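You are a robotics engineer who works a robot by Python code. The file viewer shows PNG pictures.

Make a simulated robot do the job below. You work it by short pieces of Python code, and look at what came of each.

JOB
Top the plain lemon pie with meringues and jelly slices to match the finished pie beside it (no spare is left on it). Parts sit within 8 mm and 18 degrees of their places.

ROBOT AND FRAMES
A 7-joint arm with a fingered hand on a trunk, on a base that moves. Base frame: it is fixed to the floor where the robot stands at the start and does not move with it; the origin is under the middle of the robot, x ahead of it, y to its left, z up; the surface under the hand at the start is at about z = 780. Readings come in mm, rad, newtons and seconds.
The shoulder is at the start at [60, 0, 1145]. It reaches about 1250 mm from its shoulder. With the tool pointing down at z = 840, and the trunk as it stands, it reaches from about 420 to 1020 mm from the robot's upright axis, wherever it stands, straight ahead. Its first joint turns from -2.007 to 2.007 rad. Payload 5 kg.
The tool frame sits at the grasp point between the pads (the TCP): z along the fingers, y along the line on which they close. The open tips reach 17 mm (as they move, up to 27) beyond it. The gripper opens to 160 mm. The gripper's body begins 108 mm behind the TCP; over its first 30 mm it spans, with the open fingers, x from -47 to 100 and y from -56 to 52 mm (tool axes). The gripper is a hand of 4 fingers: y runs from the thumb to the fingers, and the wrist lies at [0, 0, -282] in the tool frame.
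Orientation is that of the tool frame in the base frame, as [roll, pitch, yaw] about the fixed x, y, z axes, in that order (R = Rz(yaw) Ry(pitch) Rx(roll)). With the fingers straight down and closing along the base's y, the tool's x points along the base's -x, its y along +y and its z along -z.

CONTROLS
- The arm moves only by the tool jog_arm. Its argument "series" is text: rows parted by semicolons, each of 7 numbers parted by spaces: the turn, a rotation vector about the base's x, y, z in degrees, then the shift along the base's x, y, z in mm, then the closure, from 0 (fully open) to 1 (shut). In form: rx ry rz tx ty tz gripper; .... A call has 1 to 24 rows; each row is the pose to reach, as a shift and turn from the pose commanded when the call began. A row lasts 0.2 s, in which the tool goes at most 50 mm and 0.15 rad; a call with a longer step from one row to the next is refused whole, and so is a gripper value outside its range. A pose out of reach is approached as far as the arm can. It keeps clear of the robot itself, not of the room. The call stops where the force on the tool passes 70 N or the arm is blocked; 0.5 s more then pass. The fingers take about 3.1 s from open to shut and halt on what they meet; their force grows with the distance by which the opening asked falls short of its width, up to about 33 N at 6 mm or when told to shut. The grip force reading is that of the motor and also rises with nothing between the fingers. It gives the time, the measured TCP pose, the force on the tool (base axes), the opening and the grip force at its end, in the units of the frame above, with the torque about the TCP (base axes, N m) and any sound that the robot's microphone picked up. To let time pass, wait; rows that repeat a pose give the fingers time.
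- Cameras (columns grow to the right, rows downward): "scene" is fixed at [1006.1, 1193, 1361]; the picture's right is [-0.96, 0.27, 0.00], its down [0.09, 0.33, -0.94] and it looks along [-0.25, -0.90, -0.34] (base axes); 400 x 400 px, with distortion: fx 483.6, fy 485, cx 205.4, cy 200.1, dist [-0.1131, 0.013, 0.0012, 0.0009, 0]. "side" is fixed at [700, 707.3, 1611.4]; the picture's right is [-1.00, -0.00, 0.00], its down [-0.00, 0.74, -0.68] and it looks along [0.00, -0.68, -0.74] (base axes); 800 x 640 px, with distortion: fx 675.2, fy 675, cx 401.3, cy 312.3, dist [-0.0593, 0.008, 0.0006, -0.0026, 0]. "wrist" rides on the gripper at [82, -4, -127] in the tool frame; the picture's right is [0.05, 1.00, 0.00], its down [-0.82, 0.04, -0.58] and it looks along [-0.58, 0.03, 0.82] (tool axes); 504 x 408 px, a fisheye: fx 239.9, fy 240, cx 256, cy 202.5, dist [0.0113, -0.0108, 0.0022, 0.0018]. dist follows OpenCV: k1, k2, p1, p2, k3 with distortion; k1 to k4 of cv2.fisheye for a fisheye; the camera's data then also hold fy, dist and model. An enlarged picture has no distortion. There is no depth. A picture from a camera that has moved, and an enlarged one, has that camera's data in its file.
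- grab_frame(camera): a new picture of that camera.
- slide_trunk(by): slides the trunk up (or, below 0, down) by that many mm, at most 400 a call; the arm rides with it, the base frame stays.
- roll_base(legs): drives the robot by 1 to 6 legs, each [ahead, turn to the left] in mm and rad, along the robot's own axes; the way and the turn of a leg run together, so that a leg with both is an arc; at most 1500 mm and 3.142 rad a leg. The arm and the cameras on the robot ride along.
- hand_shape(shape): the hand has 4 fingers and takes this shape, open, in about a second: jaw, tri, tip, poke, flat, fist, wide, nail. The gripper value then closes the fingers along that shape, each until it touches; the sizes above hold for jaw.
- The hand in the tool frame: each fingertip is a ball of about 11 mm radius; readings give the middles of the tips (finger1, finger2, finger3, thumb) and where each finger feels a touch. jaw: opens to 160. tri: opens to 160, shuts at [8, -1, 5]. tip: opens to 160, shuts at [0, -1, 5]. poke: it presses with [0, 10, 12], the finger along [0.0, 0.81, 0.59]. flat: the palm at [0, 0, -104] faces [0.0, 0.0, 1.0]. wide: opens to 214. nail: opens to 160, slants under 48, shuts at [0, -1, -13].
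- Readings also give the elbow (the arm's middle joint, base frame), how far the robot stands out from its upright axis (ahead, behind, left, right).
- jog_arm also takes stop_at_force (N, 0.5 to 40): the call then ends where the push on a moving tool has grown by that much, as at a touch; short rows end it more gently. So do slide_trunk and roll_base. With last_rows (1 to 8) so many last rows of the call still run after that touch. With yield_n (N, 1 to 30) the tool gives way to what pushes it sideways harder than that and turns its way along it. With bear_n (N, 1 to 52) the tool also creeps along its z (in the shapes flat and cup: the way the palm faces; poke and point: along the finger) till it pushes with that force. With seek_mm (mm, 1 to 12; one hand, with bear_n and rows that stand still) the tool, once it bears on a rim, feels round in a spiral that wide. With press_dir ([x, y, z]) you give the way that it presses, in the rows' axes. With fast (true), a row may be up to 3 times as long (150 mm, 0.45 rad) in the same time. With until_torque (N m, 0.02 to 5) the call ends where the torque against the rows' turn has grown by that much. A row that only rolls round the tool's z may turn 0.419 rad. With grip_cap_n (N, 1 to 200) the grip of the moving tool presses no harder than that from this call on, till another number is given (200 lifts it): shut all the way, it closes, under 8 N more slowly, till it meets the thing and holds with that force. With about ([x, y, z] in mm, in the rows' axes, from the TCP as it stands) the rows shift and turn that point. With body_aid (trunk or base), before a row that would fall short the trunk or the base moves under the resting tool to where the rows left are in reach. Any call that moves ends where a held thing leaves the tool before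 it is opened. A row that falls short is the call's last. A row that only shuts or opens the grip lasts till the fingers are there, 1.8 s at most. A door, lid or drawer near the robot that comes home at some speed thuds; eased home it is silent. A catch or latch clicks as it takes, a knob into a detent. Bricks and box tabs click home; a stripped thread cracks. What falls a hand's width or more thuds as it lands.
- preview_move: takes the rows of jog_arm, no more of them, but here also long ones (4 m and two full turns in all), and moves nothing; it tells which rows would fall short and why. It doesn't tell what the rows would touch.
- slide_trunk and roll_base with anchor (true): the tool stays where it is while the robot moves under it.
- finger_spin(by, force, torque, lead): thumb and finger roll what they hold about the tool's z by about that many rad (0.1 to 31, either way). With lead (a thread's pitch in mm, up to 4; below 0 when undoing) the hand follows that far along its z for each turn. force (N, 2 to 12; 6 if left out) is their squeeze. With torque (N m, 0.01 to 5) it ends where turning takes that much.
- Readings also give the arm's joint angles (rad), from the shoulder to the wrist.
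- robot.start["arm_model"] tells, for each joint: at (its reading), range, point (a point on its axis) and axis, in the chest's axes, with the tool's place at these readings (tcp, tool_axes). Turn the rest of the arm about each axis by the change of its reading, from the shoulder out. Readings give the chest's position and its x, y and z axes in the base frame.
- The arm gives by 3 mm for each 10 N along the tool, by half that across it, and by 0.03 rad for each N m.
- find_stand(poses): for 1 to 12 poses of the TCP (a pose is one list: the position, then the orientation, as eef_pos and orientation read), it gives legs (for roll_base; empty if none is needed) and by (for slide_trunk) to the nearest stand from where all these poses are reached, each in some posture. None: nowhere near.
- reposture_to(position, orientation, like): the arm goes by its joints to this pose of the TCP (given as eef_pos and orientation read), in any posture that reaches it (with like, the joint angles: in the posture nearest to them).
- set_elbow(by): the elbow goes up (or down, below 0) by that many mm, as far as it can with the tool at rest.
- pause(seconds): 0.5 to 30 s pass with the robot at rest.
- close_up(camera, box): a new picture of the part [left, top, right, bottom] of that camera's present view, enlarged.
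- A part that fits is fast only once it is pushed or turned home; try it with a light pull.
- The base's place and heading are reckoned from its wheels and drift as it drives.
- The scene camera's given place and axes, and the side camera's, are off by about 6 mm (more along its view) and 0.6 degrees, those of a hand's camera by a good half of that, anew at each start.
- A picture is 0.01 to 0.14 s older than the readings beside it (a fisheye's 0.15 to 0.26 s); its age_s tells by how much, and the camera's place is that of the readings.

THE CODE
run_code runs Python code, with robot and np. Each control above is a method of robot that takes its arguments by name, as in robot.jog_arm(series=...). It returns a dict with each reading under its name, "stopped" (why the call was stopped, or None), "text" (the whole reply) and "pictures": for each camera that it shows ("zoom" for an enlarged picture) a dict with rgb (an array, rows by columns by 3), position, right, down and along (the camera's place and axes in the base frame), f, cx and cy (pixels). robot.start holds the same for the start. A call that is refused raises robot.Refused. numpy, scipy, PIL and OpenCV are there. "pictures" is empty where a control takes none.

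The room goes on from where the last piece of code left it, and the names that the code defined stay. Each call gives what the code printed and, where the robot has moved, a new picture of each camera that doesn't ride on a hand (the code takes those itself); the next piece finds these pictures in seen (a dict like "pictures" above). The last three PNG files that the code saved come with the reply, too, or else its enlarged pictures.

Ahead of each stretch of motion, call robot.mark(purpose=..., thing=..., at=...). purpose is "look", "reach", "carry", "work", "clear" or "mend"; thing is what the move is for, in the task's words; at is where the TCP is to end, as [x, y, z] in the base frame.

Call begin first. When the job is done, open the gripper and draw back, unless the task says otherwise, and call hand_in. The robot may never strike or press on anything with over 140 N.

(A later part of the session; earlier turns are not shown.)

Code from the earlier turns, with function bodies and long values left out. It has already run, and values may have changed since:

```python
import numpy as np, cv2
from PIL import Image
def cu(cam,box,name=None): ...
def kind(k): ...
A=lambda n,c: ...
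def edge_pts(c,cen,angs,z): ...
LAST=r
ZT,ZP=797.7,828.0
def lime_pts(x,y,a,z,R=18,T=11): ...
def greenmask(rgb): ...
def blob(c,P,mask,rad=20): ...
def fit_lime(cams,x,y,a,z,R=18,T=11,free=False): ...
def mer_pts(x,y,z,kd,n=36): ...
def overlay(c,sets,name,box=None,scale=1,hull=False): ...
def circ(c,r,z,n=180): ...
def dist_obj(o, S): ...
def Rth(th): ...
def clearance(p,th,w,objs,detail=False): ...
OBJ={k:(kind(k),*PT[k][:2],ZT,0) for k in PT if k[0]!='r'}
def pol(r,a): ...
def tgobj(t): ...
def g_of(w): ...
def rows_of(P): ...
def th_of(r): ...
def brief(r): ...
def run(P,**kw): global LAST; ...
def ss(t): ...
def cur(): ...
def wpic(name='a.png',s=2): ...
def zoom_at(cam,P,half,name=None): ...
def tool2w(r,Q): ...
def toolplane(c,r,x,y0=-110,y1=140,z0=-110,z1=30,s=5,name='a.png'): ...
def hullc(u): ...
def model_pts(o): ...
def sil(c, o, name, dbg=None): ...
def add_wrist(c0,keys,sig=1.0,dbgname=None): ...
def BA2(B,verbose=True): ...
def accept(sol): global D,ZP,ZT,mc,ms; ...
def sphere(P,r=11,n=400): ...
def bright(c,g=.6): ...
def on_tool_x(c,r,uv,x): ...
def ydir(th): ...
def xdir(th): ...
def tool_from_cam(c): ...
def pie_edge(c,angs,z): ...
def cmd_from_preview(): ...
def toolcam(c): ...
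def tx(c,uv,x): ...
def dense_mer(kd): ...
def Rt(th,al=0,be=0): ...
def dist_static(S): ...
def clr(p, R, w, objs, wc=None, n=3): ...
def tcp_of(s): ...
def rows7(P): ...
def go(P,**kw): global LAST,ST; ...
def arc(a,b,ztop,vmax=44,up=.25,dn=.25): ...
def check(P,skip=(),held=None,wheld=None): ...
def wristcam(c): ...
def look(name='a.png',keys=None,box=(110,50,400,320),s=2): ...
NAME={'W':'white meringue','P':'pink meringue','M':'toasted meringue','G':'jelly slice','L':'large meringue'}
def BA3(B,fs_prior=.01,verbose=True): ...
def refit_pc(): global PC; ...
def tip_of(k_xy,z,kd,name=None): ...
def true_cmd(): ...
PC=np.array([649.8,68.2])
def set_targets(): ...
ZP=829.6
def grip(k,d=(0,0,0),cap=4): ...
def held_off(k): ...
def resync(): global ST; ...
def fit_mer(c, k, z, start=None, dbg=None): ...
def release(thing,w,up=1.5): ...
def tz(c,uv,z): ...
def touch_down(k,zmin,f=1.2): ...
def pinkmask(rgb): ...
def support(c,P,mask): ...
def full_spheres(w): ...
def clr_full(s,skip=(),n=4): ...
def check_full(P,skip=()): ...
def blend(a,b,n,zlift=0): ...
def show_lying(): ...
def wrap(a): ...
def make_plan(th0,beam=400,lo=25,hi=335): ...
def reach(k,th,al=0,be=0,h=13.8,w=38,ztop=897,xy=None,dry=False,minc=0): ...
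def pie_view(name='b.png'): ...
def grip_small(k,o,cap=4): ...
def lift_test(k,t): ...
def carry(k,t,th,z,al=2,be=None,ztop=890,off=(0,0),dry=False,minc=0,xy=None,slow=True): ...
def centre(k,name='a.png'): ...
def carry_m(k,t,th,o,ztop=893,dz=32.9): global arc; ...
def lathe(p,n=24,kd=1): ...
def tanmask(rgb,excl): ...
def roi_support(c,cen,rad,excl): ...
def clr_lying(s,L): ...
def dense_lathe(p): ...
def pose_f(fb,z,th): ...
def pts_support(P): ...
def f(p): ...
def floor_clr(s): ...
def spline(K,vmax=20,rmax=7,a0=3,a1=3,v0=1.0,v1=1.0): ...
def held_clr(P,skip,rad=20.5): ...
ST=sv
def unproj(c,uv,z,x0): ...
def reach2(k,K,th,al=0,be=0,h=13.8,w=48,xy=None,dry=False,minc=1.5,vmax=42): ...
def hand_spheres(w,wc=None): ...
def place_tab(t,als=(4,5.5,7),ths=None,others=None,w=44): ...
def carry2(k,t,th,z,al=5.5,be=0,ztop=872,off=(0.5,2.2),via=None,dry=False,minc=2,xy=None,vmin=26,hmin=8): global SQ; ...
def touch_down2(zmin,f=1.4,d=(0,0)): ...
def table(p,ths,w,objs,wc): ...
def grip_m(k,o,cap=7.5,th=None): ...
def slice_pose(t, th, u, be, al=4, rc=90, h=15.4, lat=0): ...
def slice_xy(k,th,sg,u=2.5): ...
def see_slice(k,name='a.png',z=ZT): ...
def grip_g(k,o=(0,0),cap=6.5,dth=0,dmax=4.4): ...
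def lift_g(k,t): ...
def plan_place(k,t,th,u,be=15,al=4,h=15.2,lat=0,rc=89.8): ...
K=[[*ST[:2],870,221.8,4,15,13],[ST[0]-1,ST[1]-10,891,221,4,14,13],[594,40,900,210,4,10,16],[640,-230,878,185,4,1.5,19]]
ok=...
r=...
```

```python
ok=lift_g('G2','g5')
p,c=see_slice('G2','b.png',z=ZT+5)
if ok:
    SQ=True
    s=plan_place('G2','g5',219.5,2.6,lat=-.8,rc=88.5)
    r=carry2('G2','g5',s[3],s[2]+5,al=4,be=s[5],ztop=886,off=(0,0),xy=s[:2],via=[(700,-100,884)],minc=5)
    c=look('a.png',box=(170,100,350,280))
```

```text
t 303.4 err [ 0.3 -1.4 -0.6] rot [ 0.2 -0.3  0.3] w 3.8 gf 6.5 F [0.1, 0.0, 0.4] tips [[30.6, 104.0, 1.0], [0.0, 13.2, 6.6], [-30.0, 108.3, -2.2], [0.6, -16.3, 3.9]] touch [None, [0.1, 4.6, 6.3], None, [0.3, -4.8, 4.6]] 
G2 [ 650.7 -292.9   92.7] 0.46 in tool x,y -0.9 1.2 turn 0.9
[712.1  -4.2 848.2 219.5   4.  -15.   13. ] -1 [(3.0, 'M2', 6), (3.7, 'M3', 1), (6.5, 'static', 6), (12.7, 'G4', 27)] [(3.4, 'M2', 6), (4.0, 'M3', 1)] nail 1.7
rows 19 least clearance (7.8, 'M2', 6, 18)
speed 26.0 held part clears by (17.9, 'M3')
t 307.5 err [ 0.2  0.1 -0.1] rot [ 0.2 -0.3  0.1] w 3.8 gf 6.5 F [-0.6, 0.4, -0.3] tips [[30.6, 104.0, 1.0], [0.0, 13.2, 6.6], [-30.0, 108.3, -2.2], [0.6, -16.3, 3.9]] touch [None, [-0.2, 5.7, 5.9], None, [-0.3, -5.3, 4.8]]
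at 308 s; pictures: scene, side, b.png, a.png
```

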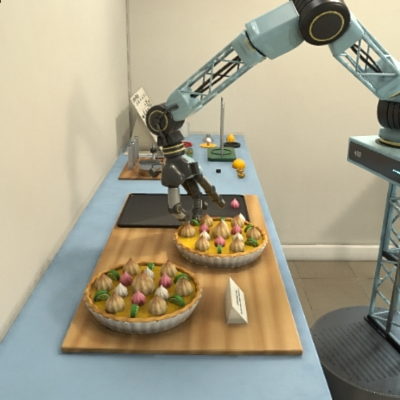

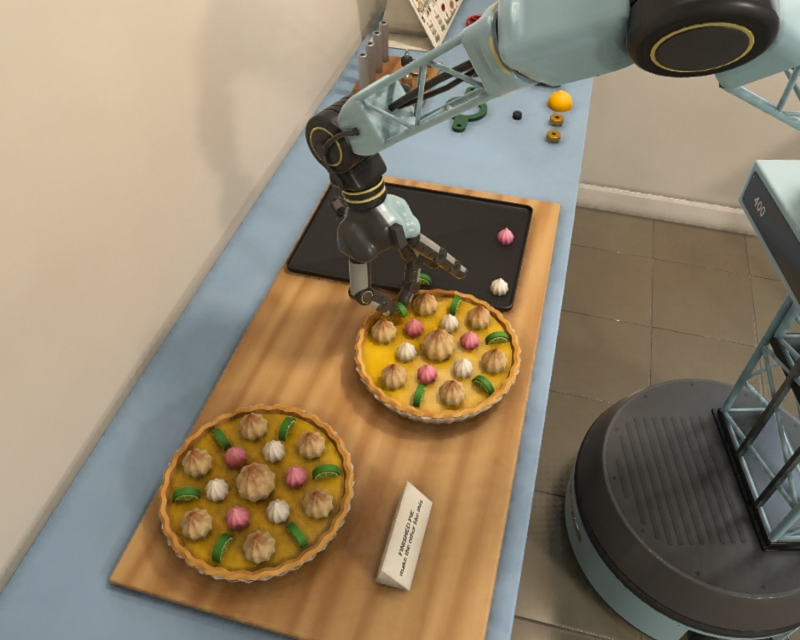

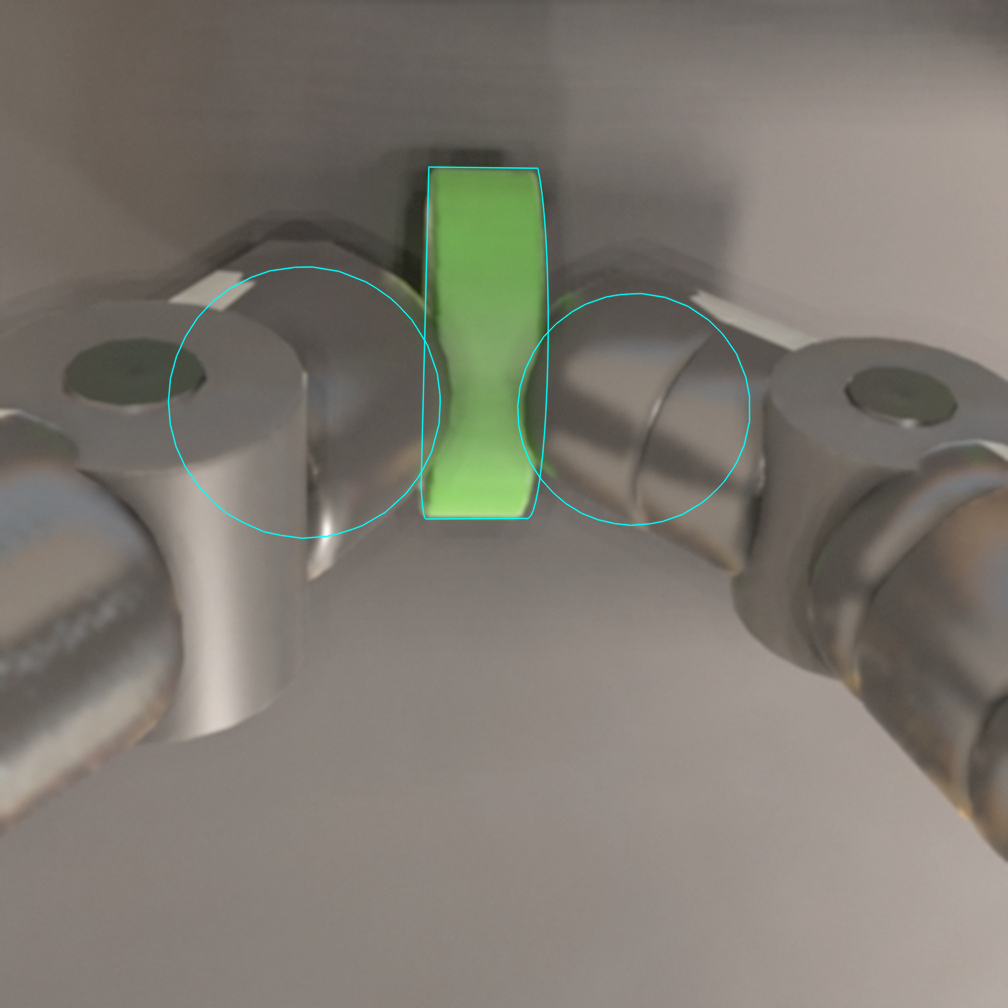

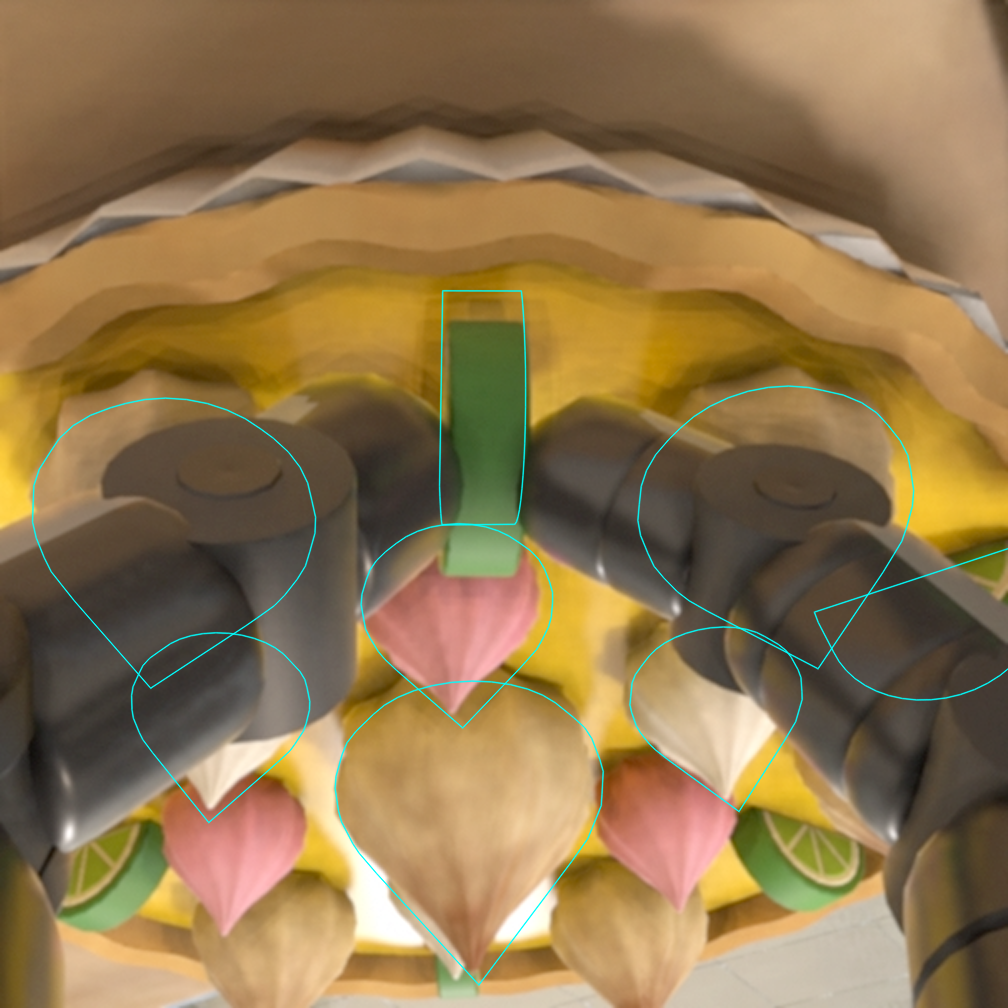

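```python
r=touch_down2(844.5,1.3,(1.6,-0.6))
release(NAME['G'],13,up=.6);LASTPUT='G2'
c=look('a.png',box=(170,100,350,280))
cs=zoom_at('side',[670,-95,815],45);overlay(bright(A('side',cs),.7),[model_pts(OBJ['G6'])],'b.png',None,1.2,True)
SQ=True
for al in(4,2,0,-2):
  for be in(0,-8):
    for u in (2.5,):
        s=np.r_[slice_xy('G6',259,-1,u),ZT+14.5+abs(be)*.12,259,al,be,16];print(al,be,u,clr(s[:3],Rt(*s[3:6]),16,{j:o for j,o in OBJ.items() if j!='G6'},7,3),floor_clr(s))
```

```text
STOPPED at [714.80840693  -5.73346013 848.20644961]
t 309.1 err [-0. -0. -0.] rot [ 0.3 -0.4 -0. ] w 2.7 gf 6.0 F [-0.1, 0.3, -0.6] tips [[30.6, 104.0, 1.0], [0.3, 10.7, 6.3], [-30.0, 108.3, -2.2], [-0.2, -15.4, 3.8]] touch [None, [-0.6, 3.1, 6.7], None, [-0.2, -6.8, 4.8]] stopped in row 5: the force on the tool changed by as much as was asked; the commanded pose now lies on the row's line, as far along as the tool got
   > stopped in row 5: the force on the tool changed by as much as was asked; the commanded pose now lies on the row's line, as far along as the tool got
down at [713.7  -5.1 848.5]
t 311.0 err [-0.6 -0.4 -0.6] rot [ 0.3 -0.4  0.1] w 11.2 gf 0.0 F [0.1, 0.1, 0.8] tips [[29.6, 119.9, -11.4], [-0.2, 16.2, 7.0], [-30.2, 122.9, -13.0], [0.0, -18.9, 3.1]] touch None 
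4 0 2.5 [(-2.0, 'static', 11), (14.1, 'M3', 11), (42.5, 'G2', 11)] (np.float64(-0.9), np.float64(16.7))
4 -8 2.5 [(0.1, 'static', 11), (17.2, 'M3', 11), (40.7, 'G2', 11)] (np.float64(-0.9), np.float64(13.4))
2 0 2.5 [(-0.0, 'static', 6), (15.6, 'M3', 11), (43.9, 'G2', 11)] (np.float64(-0.1), np.float64(12.9))
2 -8 2.5 [(0.6, 'static', 6), (18.6, 'M3', 11), (42.2, 'G2', 11)] (np.float64(-0.1), np.float64(9.7))
0 0 2.5 [(0.4, 'static', 6), (17.1, 'M3', 11), (45.4, 'G2', 11)] (np.float64(0.7), np.float64(9.2))
0 -8 2.5 [(1.1, 'static', 6), (20.1, 'M3', 11), (43.7, 'G2', 11)] (np.float64(0.7), np.float64(5.9))
-2 0 2.5 [(0.9, 'static', 6), (18.8, 'M3', 11), (46.9, 'G2', 11)] (np.float64(0.4), np.float64(5.5))
-2 -8 2.5 [(1.6, 'static', 6), (21.6, 'M3', 11), (45.3, 'G2', 11)] (np.float64(0.7), np.float64(2.2))
at 311 s; pictures: scene, side, a.png, b.png
```

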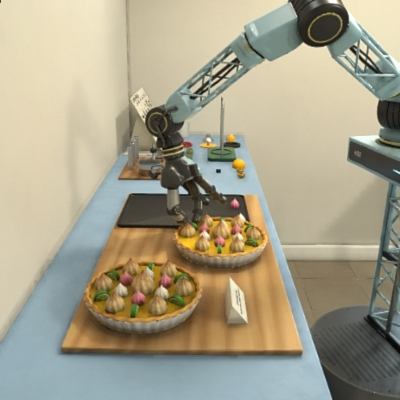

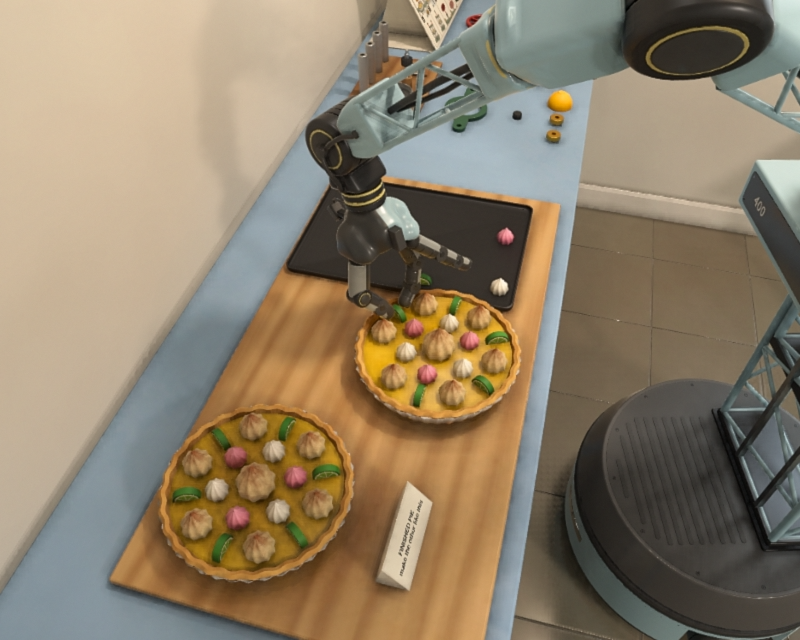

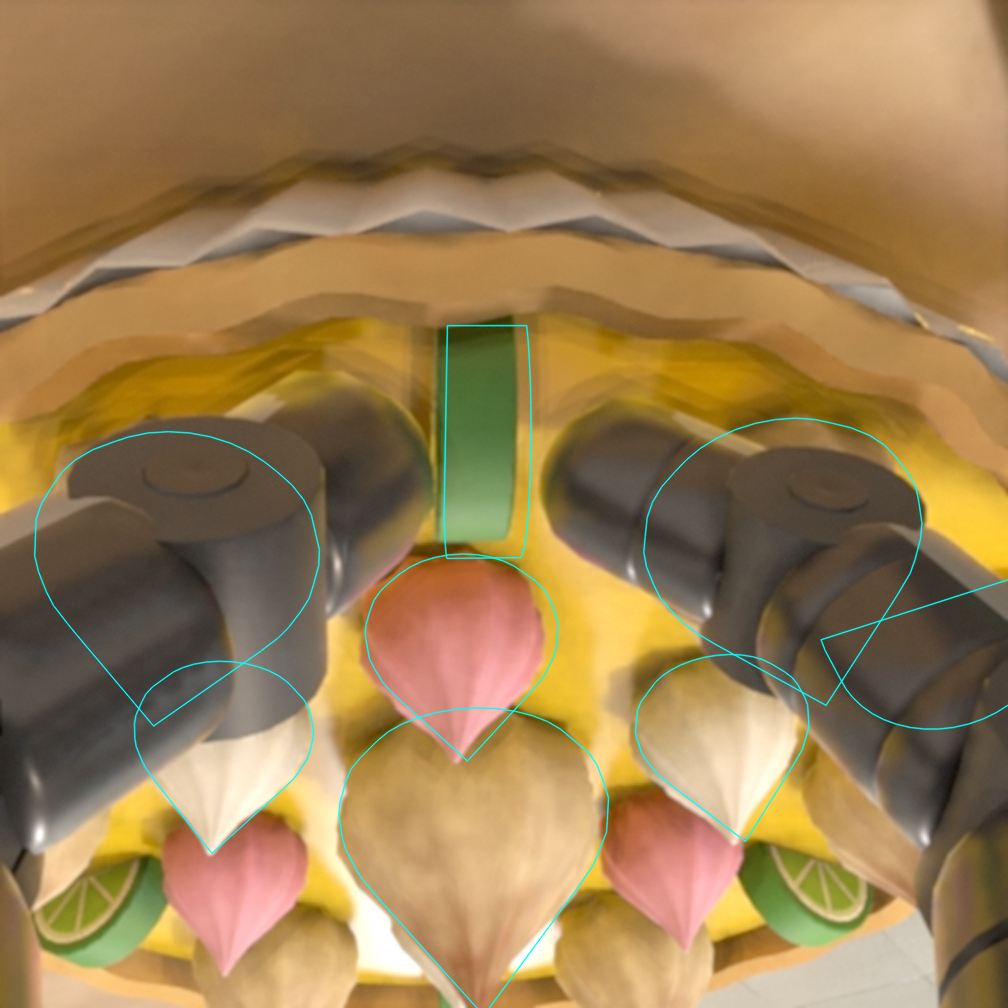

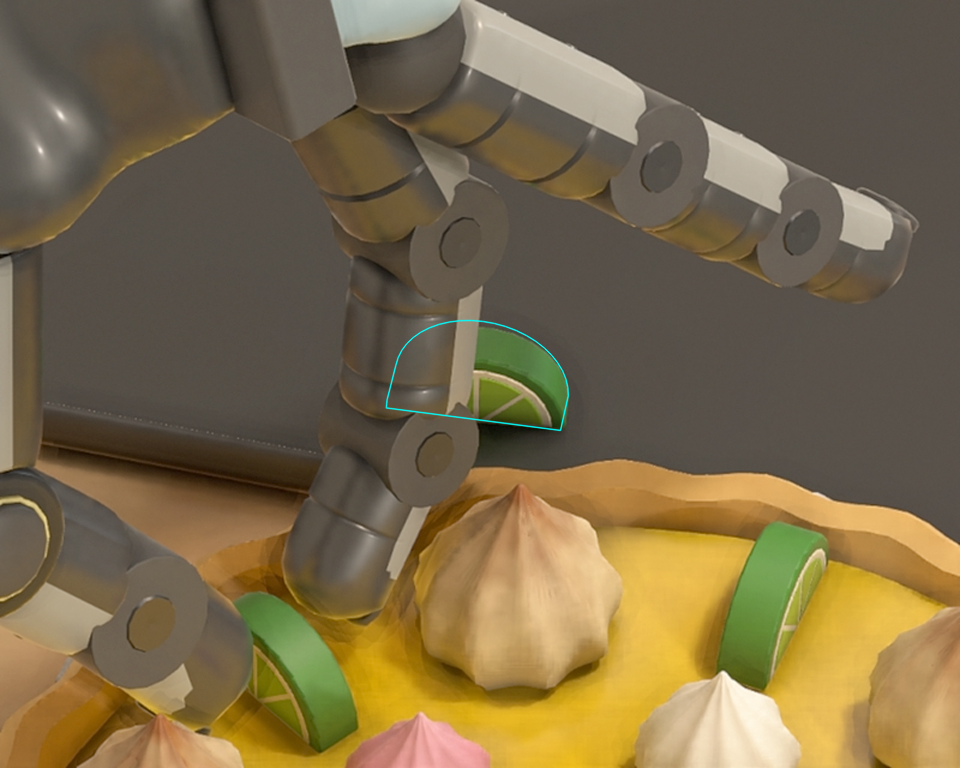

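```python
OBJ['G2']=('G',*(PC+91.5*ydir(311.2)),ZP,310)
SQ=False
xy=slice_xy('G6',259,-1,2.5)+1.0*ydir(259)
for h in(14.5,20,24,35,50):
    s=np.r_[xy,ZT+h,259,1,-5,16];print(h,clr_full(s,['G6'],3))
d=-.7*ydir(219.5)
K=[[*(ST[:2]+d),866,219.5,4,-15,13],[ST[0]-2,ST[1]-16,882,223,4,-14,13],[690,-75,880,246,2.2,-8,16]]
r=reach2('G6',K,259,al=1,be=-5,h=23,w=16.5,xy=xy,minc=-.5,vmax=40,dry=True)
```

```text
14.5 [(0.9, 'static', 6), (5.6, 'board', 0), (15.0, 'M3', 49)]
20 [(5.0, 'static', 6), (11.1, 'board', 0), (18.5, 'M3', 49)]
24 [(7.8, 'static', 10), (15.1, 'board', 0), (21.0, 'M3', 49)]
35 [(14.5, 'static', 9), (26.1, 'board', 0), (28.0, 'M3', 49)]
50 [(23.0, 'static', 8), (36.4, 'M3', 10), (41.1, 'board', 0)]
rows 13 least clearance (1.4, 'G2', 6, 0)
whole hand (14.2, 'static', 9)
not run every row is in reach [[ 714.   -5.  855.  220.    4.  -15.   13.]
 [ 714.   -5.  868.  220.    4.  -15.   13.]
 [ 712.  -19.  882.  222.    4.  -14.   13.]
 [ 708.  -35.  882.  228.    4.  -13.   13.]
 [ 701.  -50.  881.  235.    3.  -11.   15.]
 [ 694.  -66.  881.  242.    3.   -9.   16.]
 [ 687.  -82.  879.  249.    2.   -7.   16.]
 [ 679.  -97.  875.  254.    1.   -6.   16.]
 [ 673. -109.  865.  259.    1.   -5.   16.]
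 [ 673. -109.  847.  259.    1.   -5.   16.]
 [ 673. -109.  833.  259.    1.   -5.   16.]
 [ 673. -109.  825.  259.    1.   -5.   16.]
 [ 673. -109.  821.  259.    1.   -5.   16.]]
at 311 s; pictures: scene, side
```

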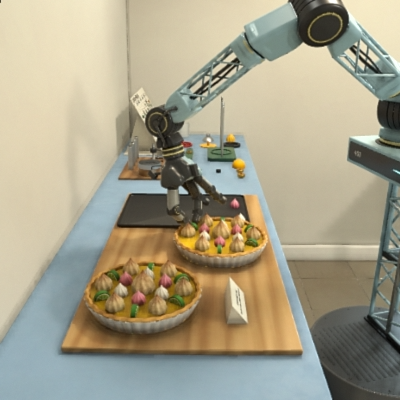

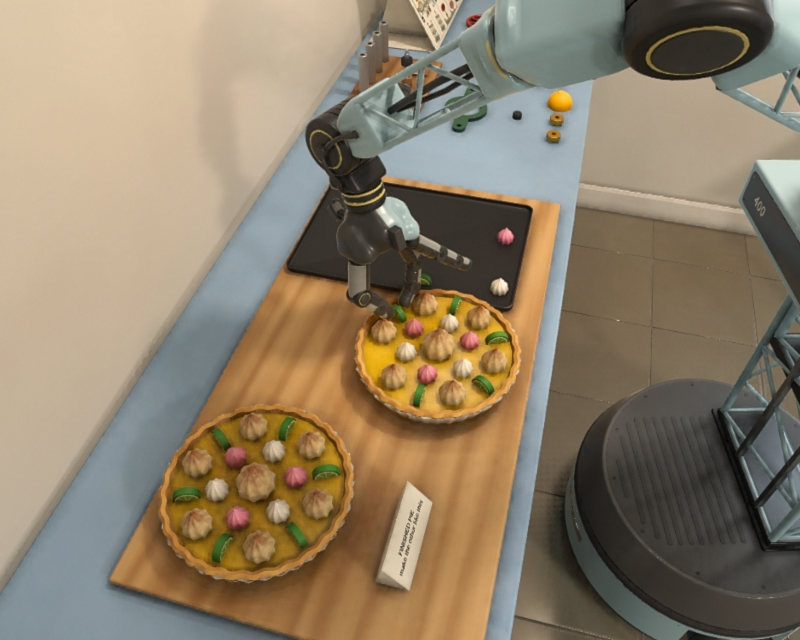

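```python
r=reach2('G6',K,259,al=1,be=-5,h=23,w=16.5,xy=xy,minc=-.5,vmax=40)
if r: p,c=see_slice('G6')
cs=zoom_at('side',[672,-90,830],45);Image.fromarray(bright(cs,.7)['rgb']).save('b.png')
cw=cu('wrist',(110,50,400,320));Image.fromarray(bright(cw,.7)['rgb']).resize((1008,1008)).save('c.png')
```

```text
rows 13 least clearance (1.4, 'G2', 6, 0)
whole hand (14.2, 'static', 9)
t 314.1 err [ 0.2 -0.6 -0. ] rot [0.2 0.1 0. ] w 13.7 gf 0.1 F [1.1, 0.6, -0.1] tips [[30.1, 125.1, -14.3], [-0.3, 19.1, 7.0], [-29.9, 122.4, -13.6], [0.0, -20.1, 3.9]] touch None 
joints [-0.319, 0.883, -0.663, 1.843, -2.416, -0.778, -2.131] elbow [453.7, 101.3, 1437.5]
G6 [ 671.  -107.    -6.4] 0.61 in tool x,y -2.1 -1.9 turn 4.6
at 314 s; pictures: scene, side, a.png, b.png, c.png
```

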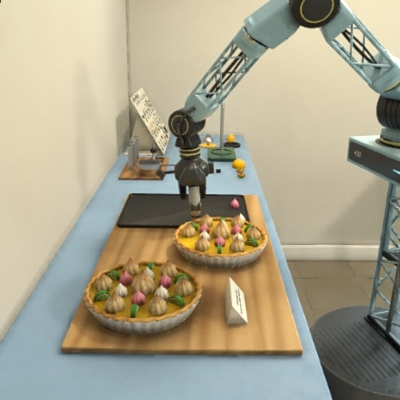

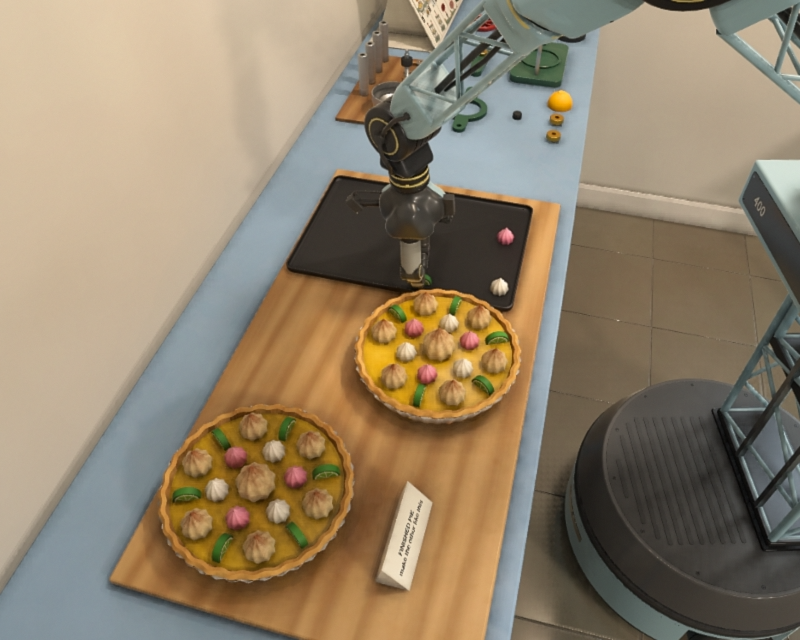

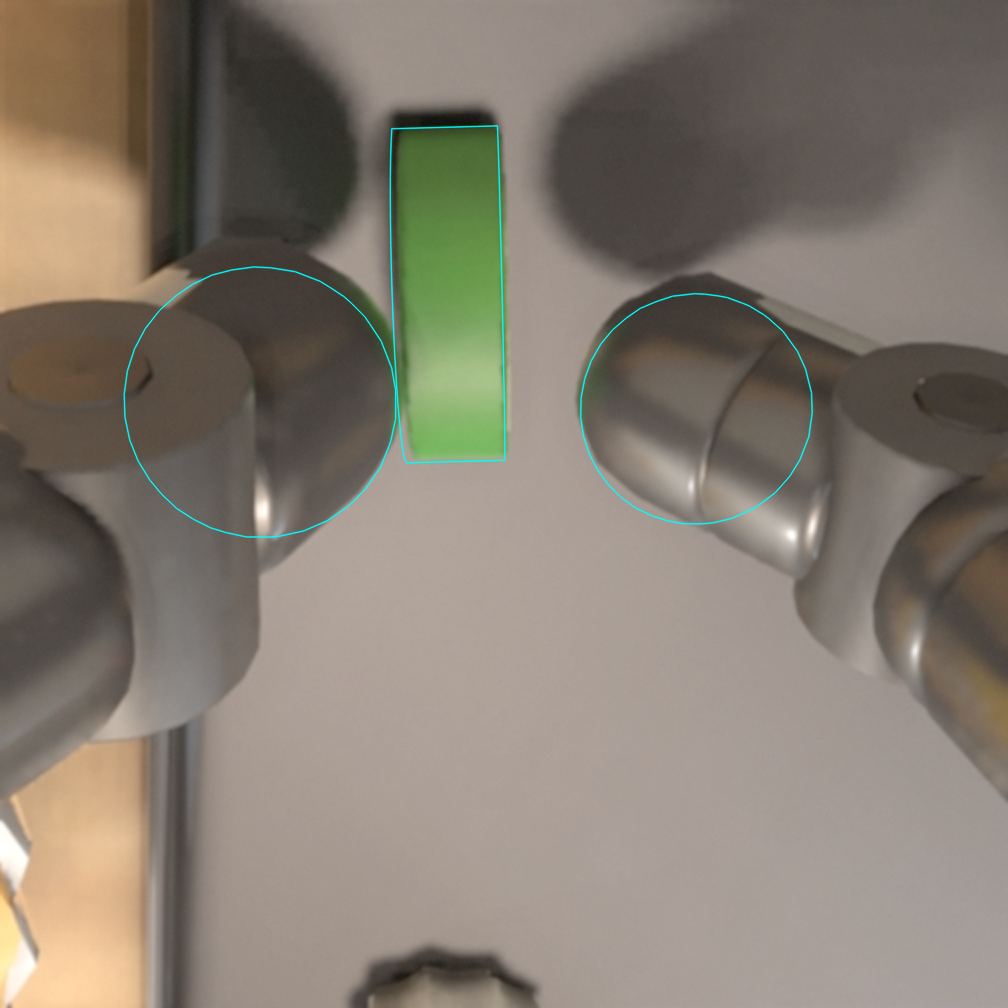

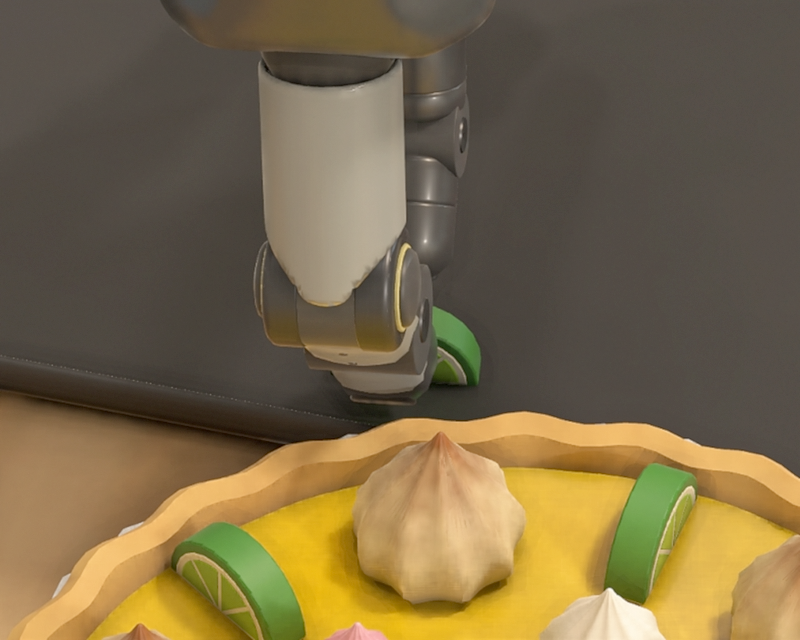

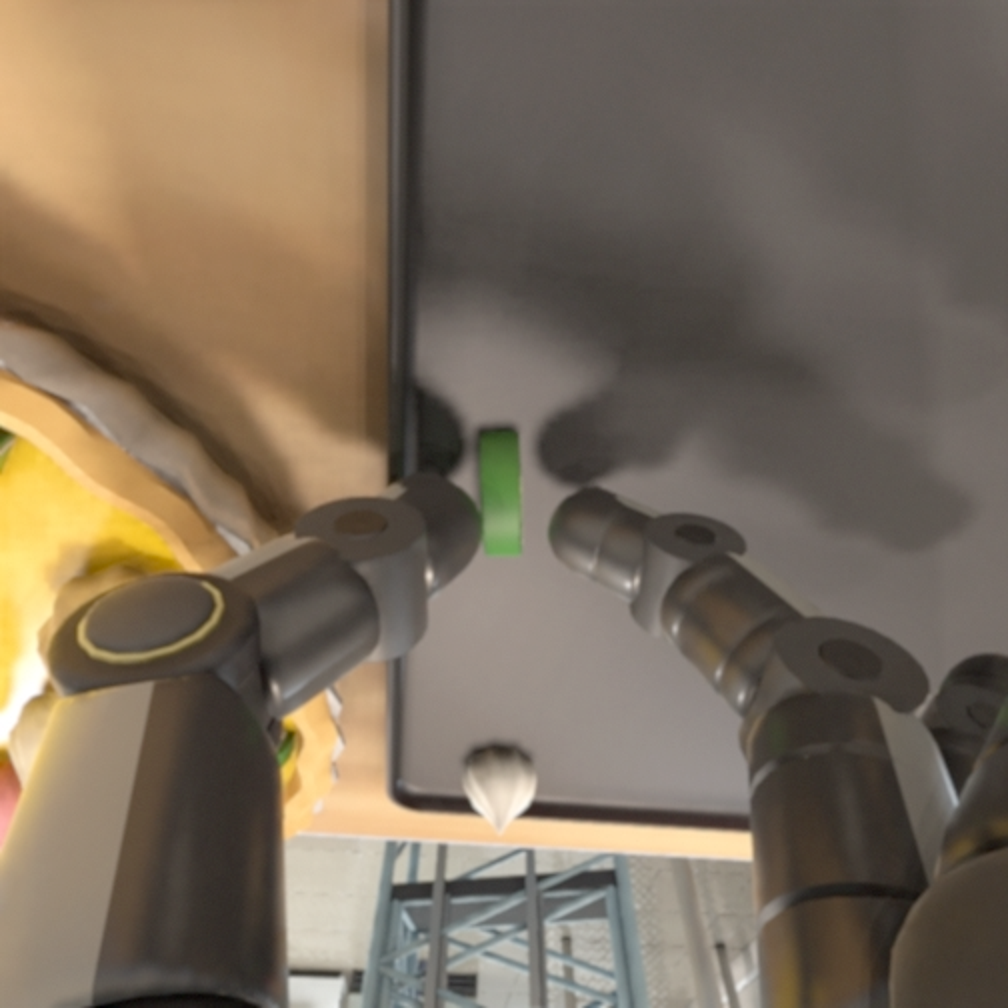

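```python
a=ST.copy();a[:2]+=-1.6*xdir(259)-.7*ydir(259);a[3]=261.5
P=[np.r_[a[:2],z,a[3:]] for z in ZT+np.array([21.5,19.5,18,16.8,15.8,14.8,13.8,13])]
r=go(P,stop_at_force=1.4)
if r['stopped']: ST[:2]=a[:2];ST[:3]+=true_cmd()
print(ST.round(1),ST[2]-ZT)
p,c=see_slice('G6')
```

```text
STOPPED at [ 670.73079714 -107.60606809  811.80545767]
t 316.2 err [-0. -0. -0.] rot [ 0.3 -0.   0. ] w 14.8 gf 0.2 F [-0.4, -1.1, 1.2] tips [[30.1, 125.1, -14.3], [-0.3, 19.1, 7.0], [-29.9, 122.4, -13.6], [0.0, -20.1, 3.9]] touch [None, None, None, [7.9, -29.2, 10.9]] stopped in row 8: the force on the tool changed by as much as was asked; the commanded pose now lies on the row's line, as far along as the tool got
   > stopped in row 8: the force on the tool changed by as much as was asked; the commanded pose now lies on the row's line, as far along as the tool got
[ 671.5 -108.3  813.2  261.5    1.    -5.    16.5] 14.810889109436971
G6 [ 671.4 -107.5   -7.3] 0.57 in tool x,y -0.2 -0.8 turn 1.2
at 316 s; pictures: scene, side, a.png
```

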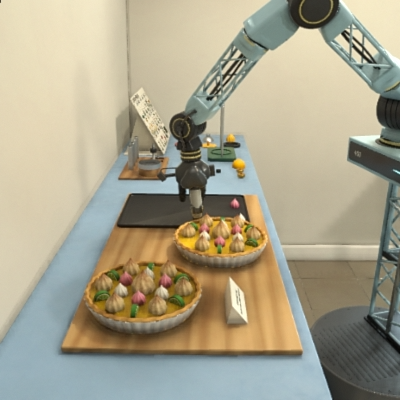

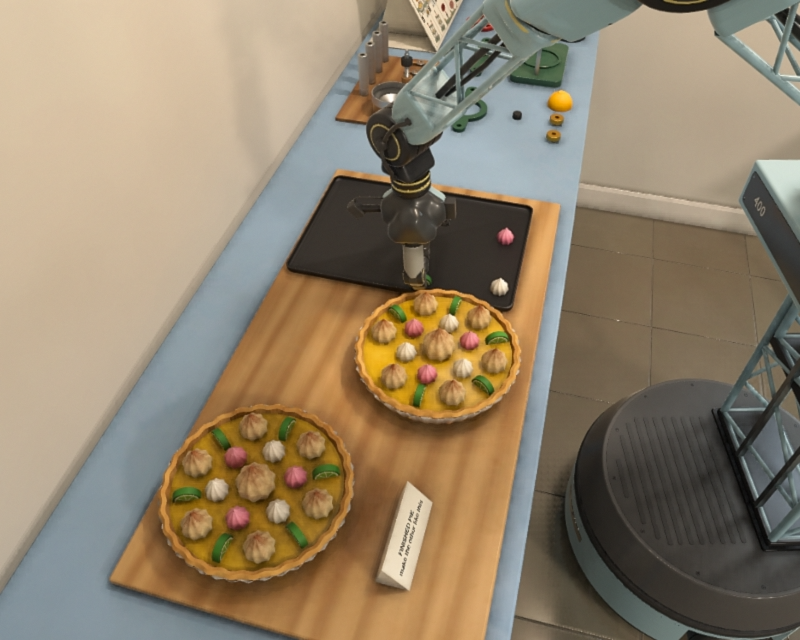

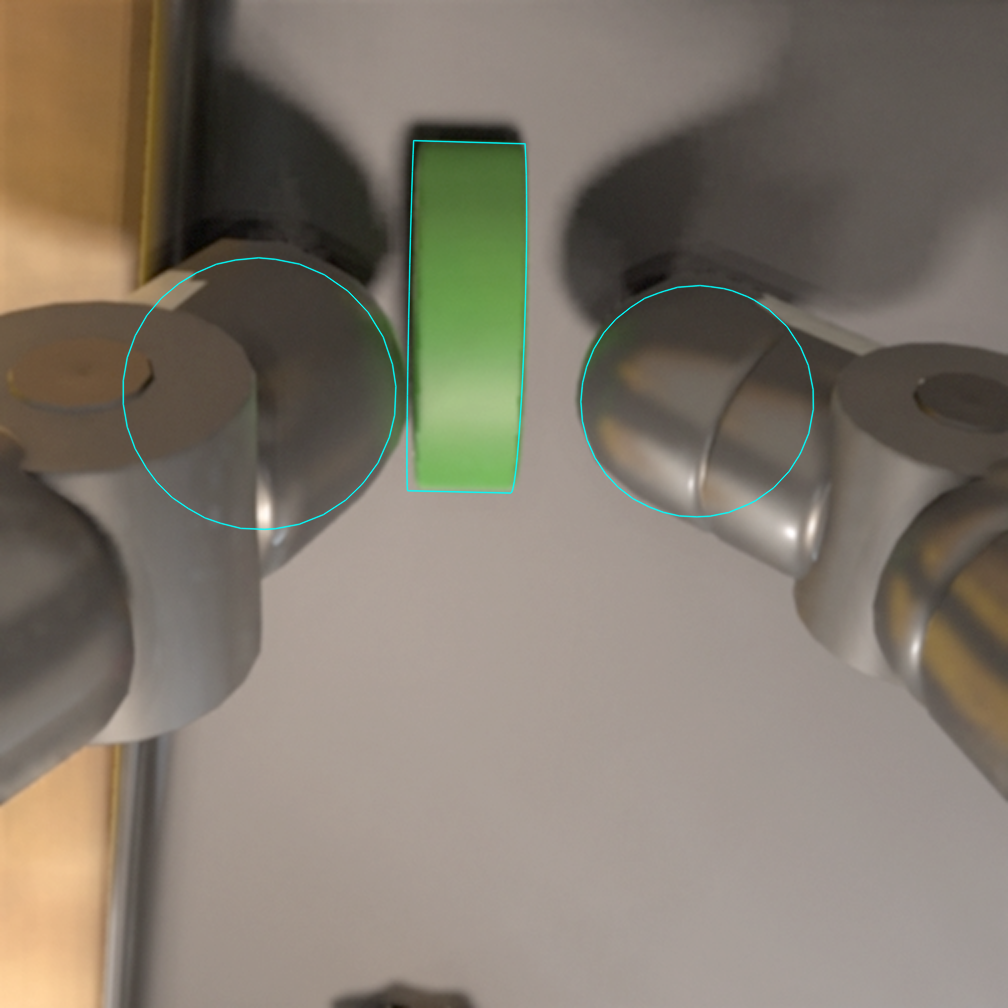

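```python
q=ST.copy();q[6]=1.5;q[2]+=.2;q2=q.copy();q2[:2]-=.8*ydir(261.5)
r=go([q,q2,q2],grip_cap_n=6.2)
t=r.get('touch');ok=t is not None and t[1] is not None and t[3] is not None and 2<r['width']<12
if ok: ok=lift_g('G6','g0')
p,c=see_slice('G6','b.png',z=ZT+5);print(ok)
```

```text
t 317.9 err [-0.9  0.1 -1.7] rot [ 0.3 -0.   0. ] w 8.2 gf 6.0 F [0.9, 0.8, 0.7] tips [[29.5, 105.4, 0.0], [0.1, 11.6, 6.4], [-29.3, 103.9, 0.7], [-0.4, -17.5, 3.5]] touch [None, [-0.4, 3.8, 4.7], None, [-0.7, -5.4, 4.0]] 
t 319.2 err [ 0.9 -0.   0.4] rot [ 0.3 -0.   0. ] w 8.2 gf 5.9 F [0.5, -0.8, 0.0] tips [[30.0, 94.3, 3.8], [0.1, 11.6, 6.4], [-30.8, 100.3, 2.5], [-0.4, -17.5, 3.5]] touch [None, [0.4, 4.1, 4.4], None, [0.1, -5.4, 3.5]] 
G6 [ 672.  -107.7   -8. ] 0.51 in tool x,y 0.5 0.1 turn 0.5
True
at 319 s; pictures: scene, side, b.png
```

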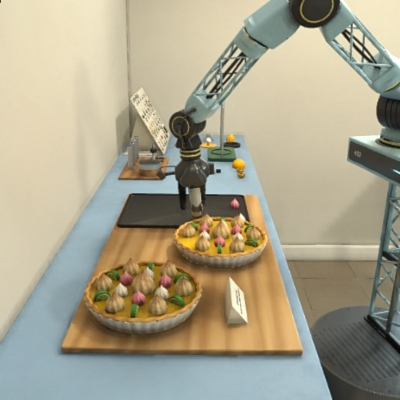

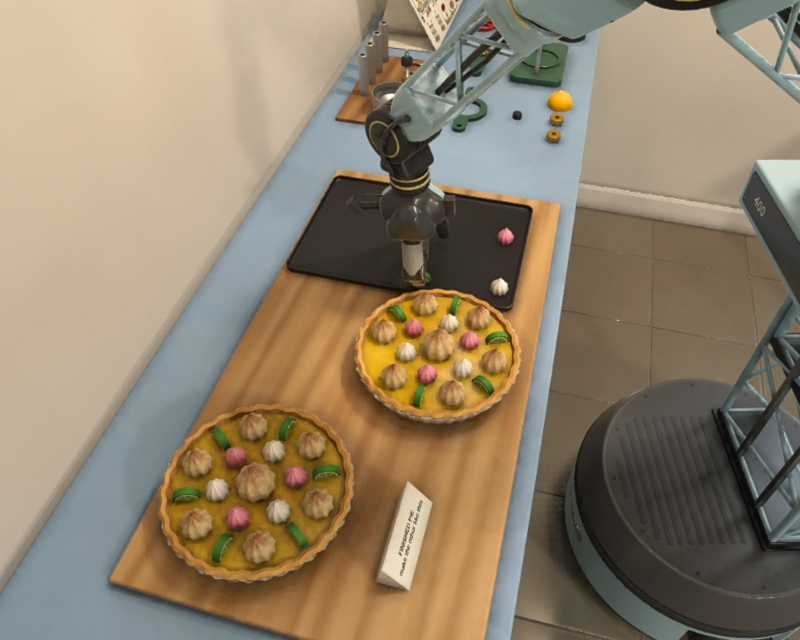

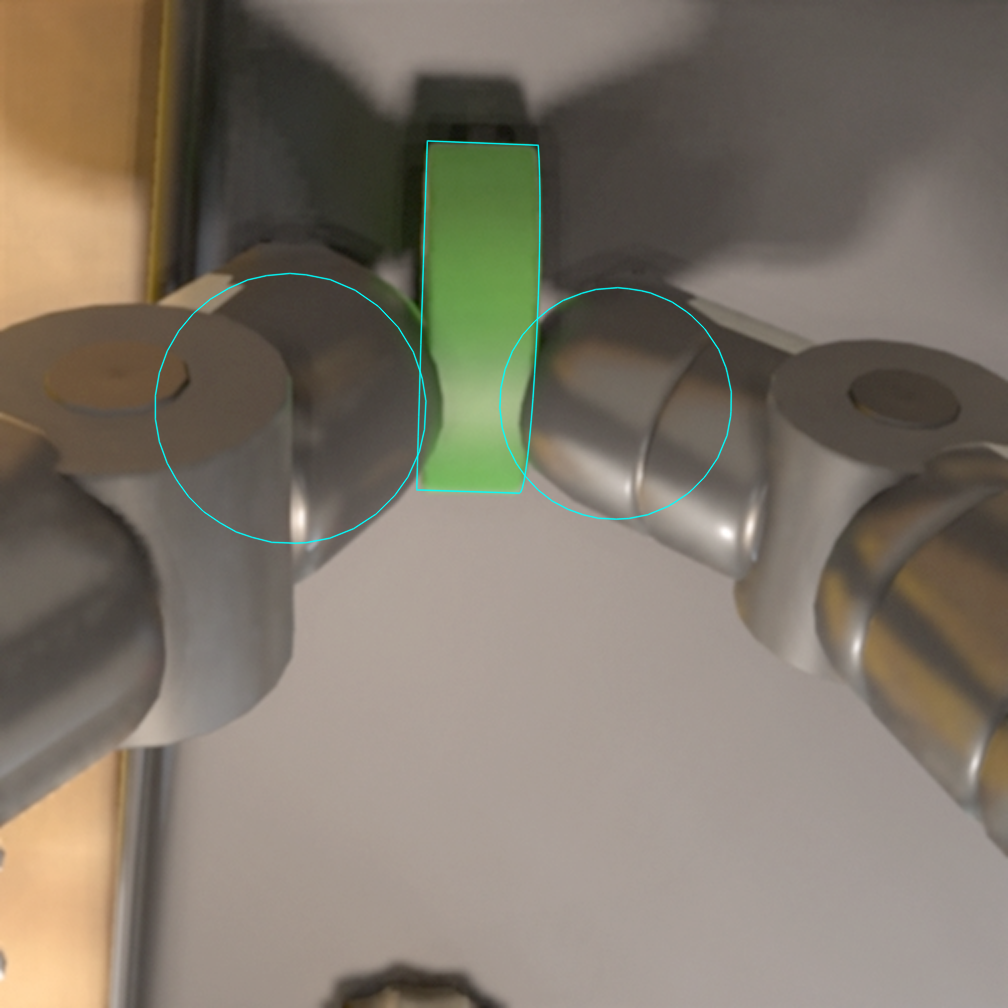

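```python
SQ=True
s,sg=slice_pose('g0',279.5,0,15,al=2.5,rc=89.6,h=14.8,lat=-.3);s[5]=-20
print(s.round(1),np.hypot(*(s[:2]-PC)),clr(s[:3],Rt(*s[3:6]),14,{j:o for j,o in OBJ.items() if j!='G6'},7,4),clr_full(s,['G6'],2),floor_clr(s)[0]-(ZP-ZT))
r=carry2('G6','g0',s[3],s[2]+5,al=2.5,be=-20,ztop=894,off=(0,0),xy=s[:2],via=[(690,-85,880),(738,-10,895)],minc=2.5,dry=True)
```

```text
[742.3  85.2 848.5 279.5   2.5 -20.   13. ] 94.03769257193629 [(2.8, 'M4', 6), (3.2, 'M2', 1), (8.2, 'static', 6), (11.8, 'G2', 27)] [(3.1, 'M4', 6), (3.4, 'M2', 1)] 2.3261335606915736
rows 16 least clearance (5.0, 'static', 10, 0)
speed 26.0 held part clears by (10.8, 'M2')
not run every row is in reach
[[ 672. -107.  823.  262.    1.   -5.    2.]
 [ 672. -107.  832.  262.    1.   -5.    2.]
 [ 673. -105.  847.  262.    1.   -5.    2.]
 [ 678.  -99.  864.  262.    1.   -5.    2.]
 [ 688.  -87.  882.  263.    1.   -6.    2.]
 [ 704.  -68.  883.  265.    1.   -8.    2.]
 [ 720.  -49.  889.  268.    2.  -10.    2.]
 [ 733.  -27.  893.  270.    2.  -12.    2.]
 [ 739.   -2.  895.  273.    2.  -14.    2.]
 [ 740.   24.  894.  275.    2.  -16.    2.]
 [ 741.   49.  893.  277.    2.  -18.    2.]
 [ 742.   68.  887.  279.    2.  -19.    2.]
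 [ 742.   80.  875.  279.    2.  -20.    2.]
 [ 742.   84.  864.  280.    2.  -20.    2.]
 [ 742.   85.  857.  280.    2.  -20.    2.]
 [ 742.   85.  853.  280.    2.  -20.    2.]]
at 319 s; pictures: scene, side
```

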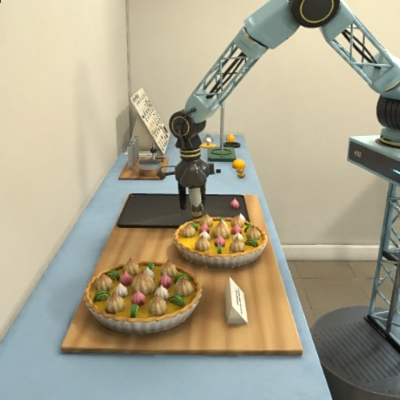

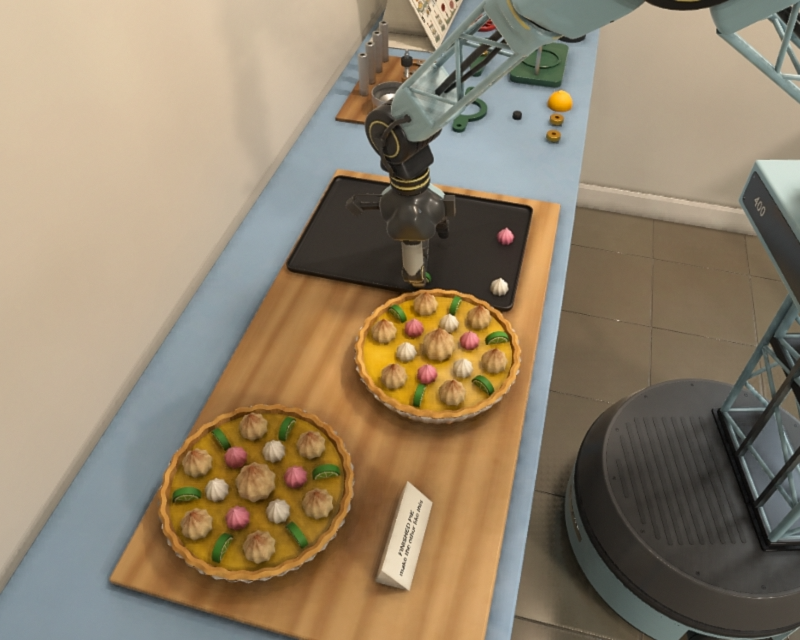

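```python
r=carry2('G6','g0',s[3],s[2]+5,al=2.5,be=-20,ztop=896,off=(0,0),xy=s[:2],via=[(740,-10,896)],minc=2.5)
c=look('a.png',box=(170,100,350,280));print(LAST['joint angles'])
```

```text
rows 17 least clearance (5.0, 'static', 10, 0)
speed 26.0 held part clears by (13.8, 'M2')
t 322.9 err [ 0.1  0.5 -0.6] rot [ 0.4  0.2 -0.3] w 8.2 gf 6.2 F [0.2, -0.2, 0.0] tips [[30.0, 94.3, 3.8], [0.1, 11.6, 6.4], [-30.8, 100.3, 2.5], [-0.4, -17.5, 3.5]] touch [None, [0.1, 3.7, 4.4], None, [0.3, -5.4, 4.6]] 
[-0.581, 1.072, -0.75, 1.417, -2.545, -1.271, -2.004]
at 323 s; pictures: scene, side, a.png
```

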